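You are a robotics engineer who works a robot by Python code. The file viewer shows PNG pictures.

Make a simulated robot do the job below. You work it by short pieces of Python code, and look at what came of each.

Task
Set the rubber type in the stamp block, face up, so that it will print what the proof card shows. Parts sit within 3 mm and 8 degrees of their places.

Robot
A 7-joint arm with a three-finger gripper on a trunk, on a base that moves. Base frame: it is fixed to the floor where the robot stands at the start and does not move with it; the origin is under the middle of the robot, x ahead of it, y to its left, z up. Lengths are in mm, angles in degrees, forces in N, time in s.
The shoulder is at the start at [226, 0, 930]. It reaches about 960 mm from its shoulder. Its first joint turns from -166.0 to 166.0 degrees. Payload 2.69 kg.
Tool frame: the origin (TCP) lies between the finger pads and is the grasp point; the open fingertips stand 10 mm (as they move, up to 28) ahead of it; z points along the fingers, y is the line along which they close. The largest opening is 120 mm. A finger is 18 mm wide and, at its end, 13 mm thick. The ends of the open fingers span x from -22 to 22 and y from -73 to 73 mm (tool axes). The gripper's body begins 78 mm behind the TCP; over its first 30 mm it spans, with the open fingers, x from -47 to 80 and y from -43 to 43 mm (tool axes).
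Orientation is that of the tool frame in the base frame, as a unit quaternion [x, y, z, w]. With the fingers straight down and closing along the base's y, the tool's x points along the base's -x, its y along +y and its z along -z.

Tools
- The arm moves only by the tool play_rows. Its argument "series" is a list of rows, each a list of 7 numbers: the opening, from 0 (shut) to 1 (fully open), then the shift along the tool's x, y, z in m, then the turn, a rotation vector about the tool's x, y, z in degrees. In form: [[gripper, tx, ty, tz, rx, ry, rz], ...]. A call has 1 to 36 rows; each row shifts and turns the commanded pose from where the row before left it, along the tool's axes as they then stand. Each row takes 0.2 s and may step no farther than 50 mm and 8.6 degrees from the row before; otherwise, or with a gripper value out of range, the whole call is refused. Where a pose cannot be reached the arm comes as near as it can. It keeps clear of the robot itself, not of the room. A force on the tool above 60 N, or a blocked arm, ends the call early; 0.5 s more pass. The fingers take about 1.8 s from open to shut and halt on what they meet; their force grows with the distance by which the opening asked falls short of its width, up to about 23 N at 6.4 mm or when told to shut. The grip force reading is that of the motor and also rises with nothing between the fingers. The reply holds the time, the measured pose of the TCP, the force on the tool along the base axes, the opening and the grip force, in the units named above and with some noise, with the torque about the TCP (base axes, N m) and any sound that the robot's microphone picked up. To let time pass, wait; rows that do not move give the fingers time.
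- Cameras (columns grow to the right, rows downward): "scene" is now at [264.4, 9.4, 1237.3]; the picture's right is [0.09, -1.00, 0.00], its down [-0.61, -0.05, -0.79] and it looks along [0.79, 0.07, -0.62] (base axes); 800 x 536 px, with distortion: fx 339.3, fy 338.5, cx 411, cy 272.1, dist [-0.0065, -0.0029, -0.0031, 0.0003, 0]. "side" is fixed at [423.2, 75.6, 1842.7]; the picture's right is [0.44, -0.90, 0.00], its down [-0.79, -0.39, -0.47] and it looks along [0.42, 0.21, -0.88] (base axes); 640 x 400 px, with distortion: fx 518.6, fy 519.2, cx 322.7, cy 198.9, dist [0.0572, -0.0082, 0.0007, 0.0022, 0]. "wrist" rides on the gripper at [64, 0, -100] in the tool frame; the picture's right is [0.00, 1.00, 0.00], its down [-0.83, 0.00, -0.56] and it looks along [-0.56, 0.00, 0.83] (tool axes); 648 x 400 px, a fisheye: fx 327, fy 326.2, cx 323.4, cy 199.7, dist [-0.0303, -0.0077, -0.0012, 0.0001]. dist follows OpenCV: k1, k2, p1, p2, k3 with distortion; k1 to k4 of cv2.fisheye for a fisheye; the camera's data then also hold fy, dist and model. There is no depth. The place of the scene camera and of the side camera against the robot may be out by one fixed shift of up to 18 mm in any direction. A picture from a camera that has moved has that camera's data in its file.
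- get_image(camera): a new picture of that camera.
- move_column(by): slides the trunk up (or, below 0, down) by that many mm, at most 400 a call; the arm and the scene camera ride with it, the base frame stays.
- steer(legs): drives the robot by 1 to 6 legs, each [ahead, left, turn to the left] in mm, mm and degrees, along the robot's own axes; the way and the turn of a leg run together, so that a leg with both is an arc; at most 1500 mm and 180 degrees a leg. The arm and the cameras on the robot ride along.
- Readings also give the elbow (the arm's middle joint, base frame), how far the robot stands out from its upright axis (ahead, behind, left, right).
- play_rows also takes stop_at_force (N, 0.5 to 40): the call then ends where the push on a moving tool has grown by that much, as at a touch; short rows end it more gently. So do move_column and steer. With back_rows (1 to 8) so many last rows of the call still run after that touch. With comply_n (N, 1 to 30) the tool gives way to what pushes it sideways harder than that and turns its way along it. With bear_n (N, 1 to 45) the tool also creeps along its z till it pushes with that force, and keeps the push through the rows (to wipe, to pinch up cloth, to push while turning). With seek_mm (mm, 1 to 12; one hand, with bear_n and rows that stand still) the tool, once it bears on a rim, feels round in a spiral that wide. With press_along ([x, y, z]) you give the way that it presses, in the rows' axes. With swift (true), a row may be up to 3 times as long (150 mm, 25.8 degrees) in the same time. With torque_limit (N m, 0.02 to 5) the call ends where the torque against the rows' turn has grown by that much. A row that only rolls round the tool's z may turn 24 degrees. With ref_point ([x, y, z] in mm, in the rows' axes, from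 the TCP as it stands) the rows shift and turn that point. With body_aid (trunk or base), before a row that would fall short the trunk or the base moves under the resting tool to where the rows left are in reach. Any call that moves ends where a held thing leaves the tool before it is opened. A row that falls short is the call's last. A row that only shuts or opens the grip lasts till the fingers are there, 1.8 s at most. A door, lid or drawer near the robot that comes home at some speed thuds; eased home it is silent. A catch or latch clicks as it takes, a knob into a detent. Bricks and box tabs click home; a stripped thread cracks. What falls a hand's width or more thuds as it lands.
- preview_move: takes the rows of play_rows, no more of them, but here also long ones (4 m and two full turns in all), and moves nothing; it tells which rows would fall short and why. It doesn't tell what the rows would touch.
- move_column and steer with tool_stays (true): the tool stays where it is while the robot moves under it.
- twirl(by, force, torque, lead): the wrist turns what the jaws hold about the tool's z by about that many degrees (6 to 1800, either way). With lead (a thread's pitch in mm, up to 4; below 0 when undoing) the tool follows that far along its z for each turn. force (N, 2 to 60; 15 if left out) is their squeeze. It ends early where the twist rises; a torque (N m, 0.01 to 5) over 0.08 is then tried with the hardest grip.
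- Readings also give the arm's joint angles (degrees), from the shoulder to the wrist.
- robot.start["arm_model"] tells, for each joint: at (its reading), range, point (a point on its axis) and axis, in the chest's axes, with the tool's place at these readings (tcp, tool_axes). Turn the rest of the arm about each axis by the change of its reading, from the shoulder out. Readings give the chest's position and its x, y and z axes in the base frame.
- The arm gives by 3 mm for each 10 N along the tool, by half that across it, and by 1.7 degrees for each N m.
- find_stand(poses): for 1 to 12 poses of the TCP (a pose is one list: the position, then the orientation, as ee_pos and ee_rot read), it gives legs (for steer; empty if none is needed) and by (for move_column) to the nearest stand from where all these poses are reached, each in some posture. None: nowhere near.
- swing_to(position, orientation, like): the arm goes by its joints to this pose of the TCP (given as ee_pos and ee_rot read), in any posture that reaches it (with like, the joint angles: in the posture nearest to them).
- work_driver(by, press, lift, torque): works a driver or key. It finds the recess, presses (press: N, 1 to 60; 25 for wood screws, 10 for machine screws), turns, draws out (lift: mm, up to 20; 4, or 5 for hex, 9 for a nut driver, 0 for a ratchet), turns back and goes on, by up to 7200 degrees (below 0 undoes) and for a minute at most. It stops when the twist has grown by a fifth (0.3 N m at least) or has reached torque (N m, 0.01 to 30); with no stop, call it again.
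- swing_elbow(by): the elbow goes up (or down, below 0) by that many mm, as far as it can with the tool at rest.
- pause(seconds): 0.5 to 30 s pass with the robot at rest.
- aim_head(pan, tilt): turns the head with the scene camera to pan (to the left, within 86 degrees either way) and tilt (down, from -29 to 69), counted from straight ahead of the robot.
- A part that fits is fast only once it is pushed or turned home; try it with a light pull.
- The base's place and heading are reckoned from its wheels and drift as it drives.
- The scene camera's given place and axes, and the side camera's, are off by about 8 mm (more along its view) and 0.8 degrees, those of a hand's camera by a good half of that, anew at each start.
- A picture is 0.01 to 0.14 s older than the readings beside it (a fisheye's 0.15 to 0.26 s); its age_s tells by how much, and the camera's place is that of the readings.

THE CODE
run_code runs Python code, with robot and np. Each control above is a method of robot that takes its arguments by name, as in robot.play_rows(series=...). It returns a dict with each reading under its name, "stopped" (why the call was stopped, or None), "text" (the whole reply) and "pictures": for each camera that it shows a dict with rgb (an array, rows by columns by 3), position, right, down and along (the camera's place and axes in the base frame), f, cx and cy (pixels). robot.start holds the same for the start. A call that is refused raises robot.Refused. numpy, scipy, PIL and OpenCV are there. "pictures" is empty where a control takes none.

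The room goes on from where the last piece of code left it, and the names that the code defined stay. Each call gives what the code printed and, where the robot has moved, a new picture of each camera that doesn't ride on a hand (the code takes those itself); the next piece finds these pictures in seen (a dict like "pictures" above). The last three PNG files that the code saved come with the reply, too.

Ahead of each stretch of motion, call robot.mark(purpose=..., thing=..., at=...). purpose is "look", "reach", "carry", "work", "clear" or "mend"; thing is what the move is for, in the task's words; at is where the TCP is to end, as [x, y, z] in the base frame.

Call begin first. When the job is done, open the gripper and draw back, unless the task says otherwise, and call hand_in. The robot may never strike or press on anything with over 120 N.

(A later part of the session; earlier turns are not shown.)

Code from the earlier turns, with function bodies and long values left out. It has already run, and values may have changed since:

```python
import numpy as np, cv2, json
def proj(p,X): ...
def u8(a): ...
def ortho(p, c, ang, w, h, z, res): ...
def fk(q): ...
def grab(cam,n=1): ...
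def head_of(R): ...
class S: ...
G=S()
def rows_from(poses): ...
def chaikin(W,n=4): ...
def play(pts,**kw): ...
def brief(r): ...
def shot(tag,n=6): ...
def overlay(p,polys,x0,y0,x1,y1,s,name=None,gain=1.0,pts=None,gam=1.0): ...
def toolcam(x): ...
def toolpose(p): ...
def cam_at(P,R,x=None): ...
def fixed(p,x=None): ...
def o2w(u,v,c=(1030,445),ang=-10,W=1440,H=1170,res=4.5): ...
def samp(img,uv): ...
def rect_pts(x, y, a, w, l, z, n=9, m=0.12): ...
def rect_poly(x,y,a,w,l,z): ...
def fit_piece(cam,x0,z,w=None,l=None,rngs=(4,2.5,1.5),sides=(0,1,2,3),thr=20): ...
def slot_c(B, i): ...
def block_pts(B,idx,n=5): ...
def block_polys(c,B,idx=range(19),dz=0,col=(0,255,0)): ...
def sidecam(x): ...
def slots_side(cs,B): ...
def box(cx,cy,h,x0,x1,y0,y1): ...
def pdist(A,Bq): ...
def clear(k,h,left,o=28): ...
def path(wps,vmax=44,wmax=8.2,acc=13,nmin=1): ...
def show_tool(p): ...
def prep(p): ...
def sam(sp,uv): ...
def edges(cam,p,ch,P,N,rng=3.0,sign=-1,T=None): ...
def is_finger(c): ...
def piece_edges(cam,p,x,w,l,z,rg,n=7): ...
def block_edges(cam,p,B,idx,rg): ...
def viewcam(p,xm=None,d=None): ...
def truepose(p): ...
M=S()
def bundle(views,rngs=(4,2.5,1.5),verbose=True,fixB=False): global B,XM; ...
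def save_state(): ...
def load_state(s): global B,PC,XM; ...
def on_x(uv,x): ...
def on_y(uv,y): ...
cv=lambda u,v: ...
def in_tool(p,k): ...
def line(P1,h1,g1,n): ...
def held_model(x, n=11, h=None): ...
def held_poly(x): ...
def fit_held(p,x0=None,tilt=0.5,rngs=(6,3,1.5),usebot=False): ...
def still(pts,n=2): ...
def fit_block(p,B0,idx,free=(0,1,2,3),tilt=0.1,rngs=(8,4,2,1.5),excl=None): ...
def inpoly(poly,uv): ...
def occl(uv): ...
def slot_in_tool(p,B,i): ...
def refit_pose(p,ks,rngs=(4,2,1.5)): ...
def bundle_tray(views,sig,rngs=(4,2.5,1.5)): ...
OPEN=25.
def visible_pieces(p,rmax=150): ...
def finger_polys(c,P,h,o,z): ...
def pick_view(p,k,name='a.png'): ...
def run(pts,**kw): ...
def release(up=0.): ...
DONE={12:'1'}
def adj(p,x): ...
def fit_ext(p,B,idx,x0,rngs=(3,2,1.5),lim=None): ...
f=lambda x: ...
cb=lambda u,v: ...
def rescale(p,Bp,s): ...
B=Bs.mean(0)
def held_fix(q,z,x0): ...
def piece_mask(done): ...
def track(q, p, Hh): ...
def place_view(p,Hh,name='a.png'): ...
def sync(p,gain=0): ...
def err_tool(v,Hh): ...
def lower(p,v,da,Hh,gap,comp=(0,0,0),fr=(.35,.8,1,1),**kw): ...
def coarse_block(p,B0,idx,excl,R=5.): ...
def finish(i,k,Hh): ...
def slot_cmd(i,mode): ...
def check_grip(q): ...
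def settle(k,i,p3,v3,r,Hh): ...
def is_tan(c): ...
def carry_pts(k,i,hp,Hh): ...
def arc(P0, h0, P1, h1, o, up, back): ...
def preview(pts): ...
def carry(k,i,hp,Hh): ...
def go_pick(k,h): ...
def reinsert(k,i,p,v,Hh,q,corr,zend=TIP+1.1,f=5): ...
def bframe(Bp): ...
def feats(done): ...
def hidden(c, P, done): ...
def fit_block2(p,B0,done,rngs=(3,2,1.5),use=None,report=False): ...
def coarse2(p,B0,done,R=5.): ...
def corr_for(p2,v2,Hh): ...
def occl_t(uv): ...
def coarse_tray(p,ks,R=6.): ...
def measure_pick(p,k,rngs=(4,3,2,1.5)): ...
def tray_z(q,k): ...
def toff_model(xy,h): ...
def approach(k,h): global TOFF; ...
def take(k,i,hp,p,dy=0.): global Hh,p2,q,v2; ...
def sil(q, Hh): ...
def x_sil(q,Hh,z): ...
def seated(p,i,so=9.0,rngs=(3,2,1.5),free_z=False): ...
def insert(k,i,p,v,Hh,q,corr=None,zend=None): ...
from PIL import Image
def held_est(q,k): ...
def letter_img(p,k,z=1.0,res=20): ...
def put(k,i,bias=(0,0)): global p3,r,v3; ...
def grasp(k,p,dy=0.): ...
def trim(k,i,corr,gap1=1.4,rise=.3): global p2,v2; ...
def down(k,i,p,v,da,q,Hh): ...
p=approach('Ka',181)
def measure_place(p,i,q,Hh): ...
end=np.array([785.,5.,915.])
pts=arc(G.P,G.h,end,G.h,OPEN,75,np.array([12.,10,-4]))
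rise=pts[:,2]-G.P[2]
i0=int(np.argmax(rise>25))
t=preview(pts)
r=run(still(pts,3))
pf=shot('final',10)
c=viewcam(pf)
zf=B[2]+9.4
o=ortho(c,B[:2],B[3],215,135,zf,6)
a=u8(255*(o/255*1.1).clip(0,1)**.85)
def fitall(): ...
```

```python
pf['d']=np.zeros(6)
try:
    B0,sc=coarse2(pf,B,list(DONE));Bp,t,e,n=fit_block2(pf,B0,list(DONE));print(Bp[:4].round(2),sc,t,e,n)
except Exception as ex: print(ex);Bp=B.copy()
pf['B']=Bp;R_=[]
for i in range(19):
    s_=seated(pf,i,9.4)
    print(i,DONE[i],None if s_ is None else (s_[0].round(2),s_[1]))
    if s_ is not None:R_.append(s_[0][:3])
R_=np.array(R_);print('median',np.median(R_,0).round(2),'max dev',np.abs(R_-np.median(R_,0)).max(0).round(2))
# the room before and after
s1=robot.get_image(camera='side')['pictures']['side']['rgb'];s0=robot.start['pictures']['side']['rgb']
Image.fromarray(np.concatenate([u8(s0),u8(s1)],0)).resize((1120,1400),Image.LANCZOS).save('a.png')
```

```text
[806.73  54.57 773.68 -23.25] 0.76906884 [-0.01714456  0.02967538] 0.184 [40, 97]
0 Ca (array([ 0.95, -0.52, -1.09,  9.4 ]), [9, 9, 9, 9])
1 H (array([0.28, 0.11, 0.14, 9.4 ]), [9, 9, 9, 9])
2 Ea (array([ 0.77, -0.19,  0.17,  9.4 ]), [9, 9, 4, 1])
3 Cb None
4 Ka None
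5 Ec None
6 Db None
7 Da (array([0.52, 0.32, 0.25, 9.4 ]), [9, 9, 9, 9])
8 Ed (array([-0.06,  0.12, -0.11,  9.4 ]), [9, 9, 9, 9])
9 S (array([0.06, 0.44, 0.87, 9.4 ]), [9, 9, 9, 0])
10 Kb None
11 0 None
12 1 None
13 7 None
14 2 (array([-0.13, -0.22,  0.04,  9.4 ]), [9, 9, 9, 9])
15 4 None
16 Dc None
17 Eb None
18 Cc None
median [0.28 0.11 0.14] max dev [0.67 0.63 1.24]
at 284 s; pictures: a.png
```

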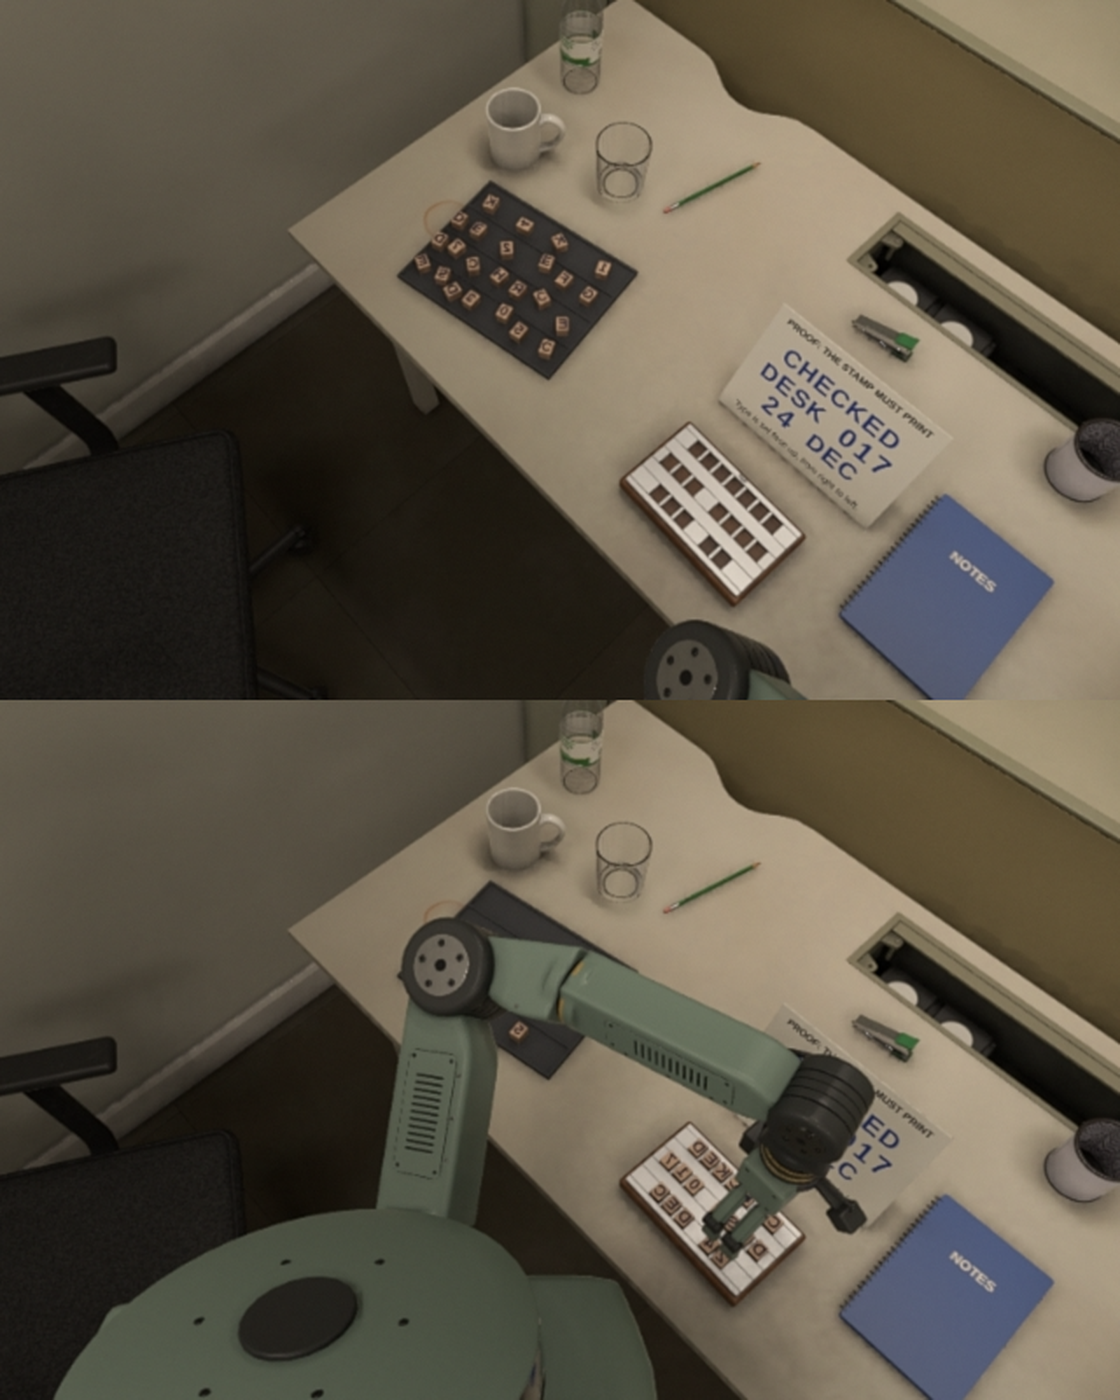

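```python
occl_old=occl
occl=lambda uv:np.zeros(len(uv),bool)
pf['d']=np.zeros(6);B0,sc=coarse2(pf,B,list(DONE));Bp,t,e,n=fit_block2(pf,B0,list(DONE));pf['B']=Bp;print(Bp[:4].round(2),e,n);R_=[]
for i in range(19):
    s_=seated(pf,i,9.4)
    print(i,DONE[i],None if s_ is None else (s_[0][:3].round(2),s_[1]))
    if s_ is not None:R_.append(s_[0][:3])
R_=np.array(R_);print('max',np.abs(R_).max(0).round(2))
occl=occl_old
```

```text
[806.91  54.59 773.49 -23.34] 0.224 [50, 186]
0 Ca (array([ 0.84, -0.52, -1.01]), [9, 9, 9, 9])
1 H (array([0.15, 0.08, 0.23]), [9, 9, 9, 9])
2 Ea (array([ 0.51, -0.46,  0.62]), [9, 9, 9, 9])
3 Cb (array([ 0.08,  0.45, -0.24]), [9, 9, 9, 9])
4 Ka (array([ 0.35, -0.12, -0.97]), [9, 9, 9, 9])
5 Ec (array([0.86, 0.54, 0.77]), [9, 9, 9, 8])
6 Db (array([ 1.11, -0.26,  0.36]), [9, 9, 9, 4])
7 Da (array([0.48, 0.31, 0.34]), [9, 9, 9, 9])
8 Ed (array([-0.12,  0.08, -0.02]), [9, 9, 9, 9])
9 S (array([-0.18,  0.36,  0.5 ]), [9, 9, 9, 9])
10 Kb (array([ 0.06, -0.23,  0.62]), [9, 9, 9, 9])
11 0 (array([0.11, 0.12, 0.28]), [9, 9, 9, 9])
12 1 (array([ 0.14,  0.58, -0.82]), [9, 9, 9, 9])
13 7 (array([-0.06, -0.01,  0.61]), [9, 9, 9, 9])
14 2 (array([-0.13, -0.29,  0.13]), [9, 9, 9, 9])
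15 4 (array([-0.04,  0.53, -0.01]), [9, 9, 9, 9])
16 Dc (array([0.16, 0.44, 0.72]), [9, 9, 9, 5])
17 Eb (array([-0.29,  0.9 ,  0.62]), [9, 9, 9, 9])
18 Cc (array([-0.04,  0.85,  0.81]), [9, 9, 9, 6])
max [1.11 0.9  1.01]
at 284 s; pictures: none, as the robot has not moved
```

Request:
hand_in()

```text
Handed in.
```

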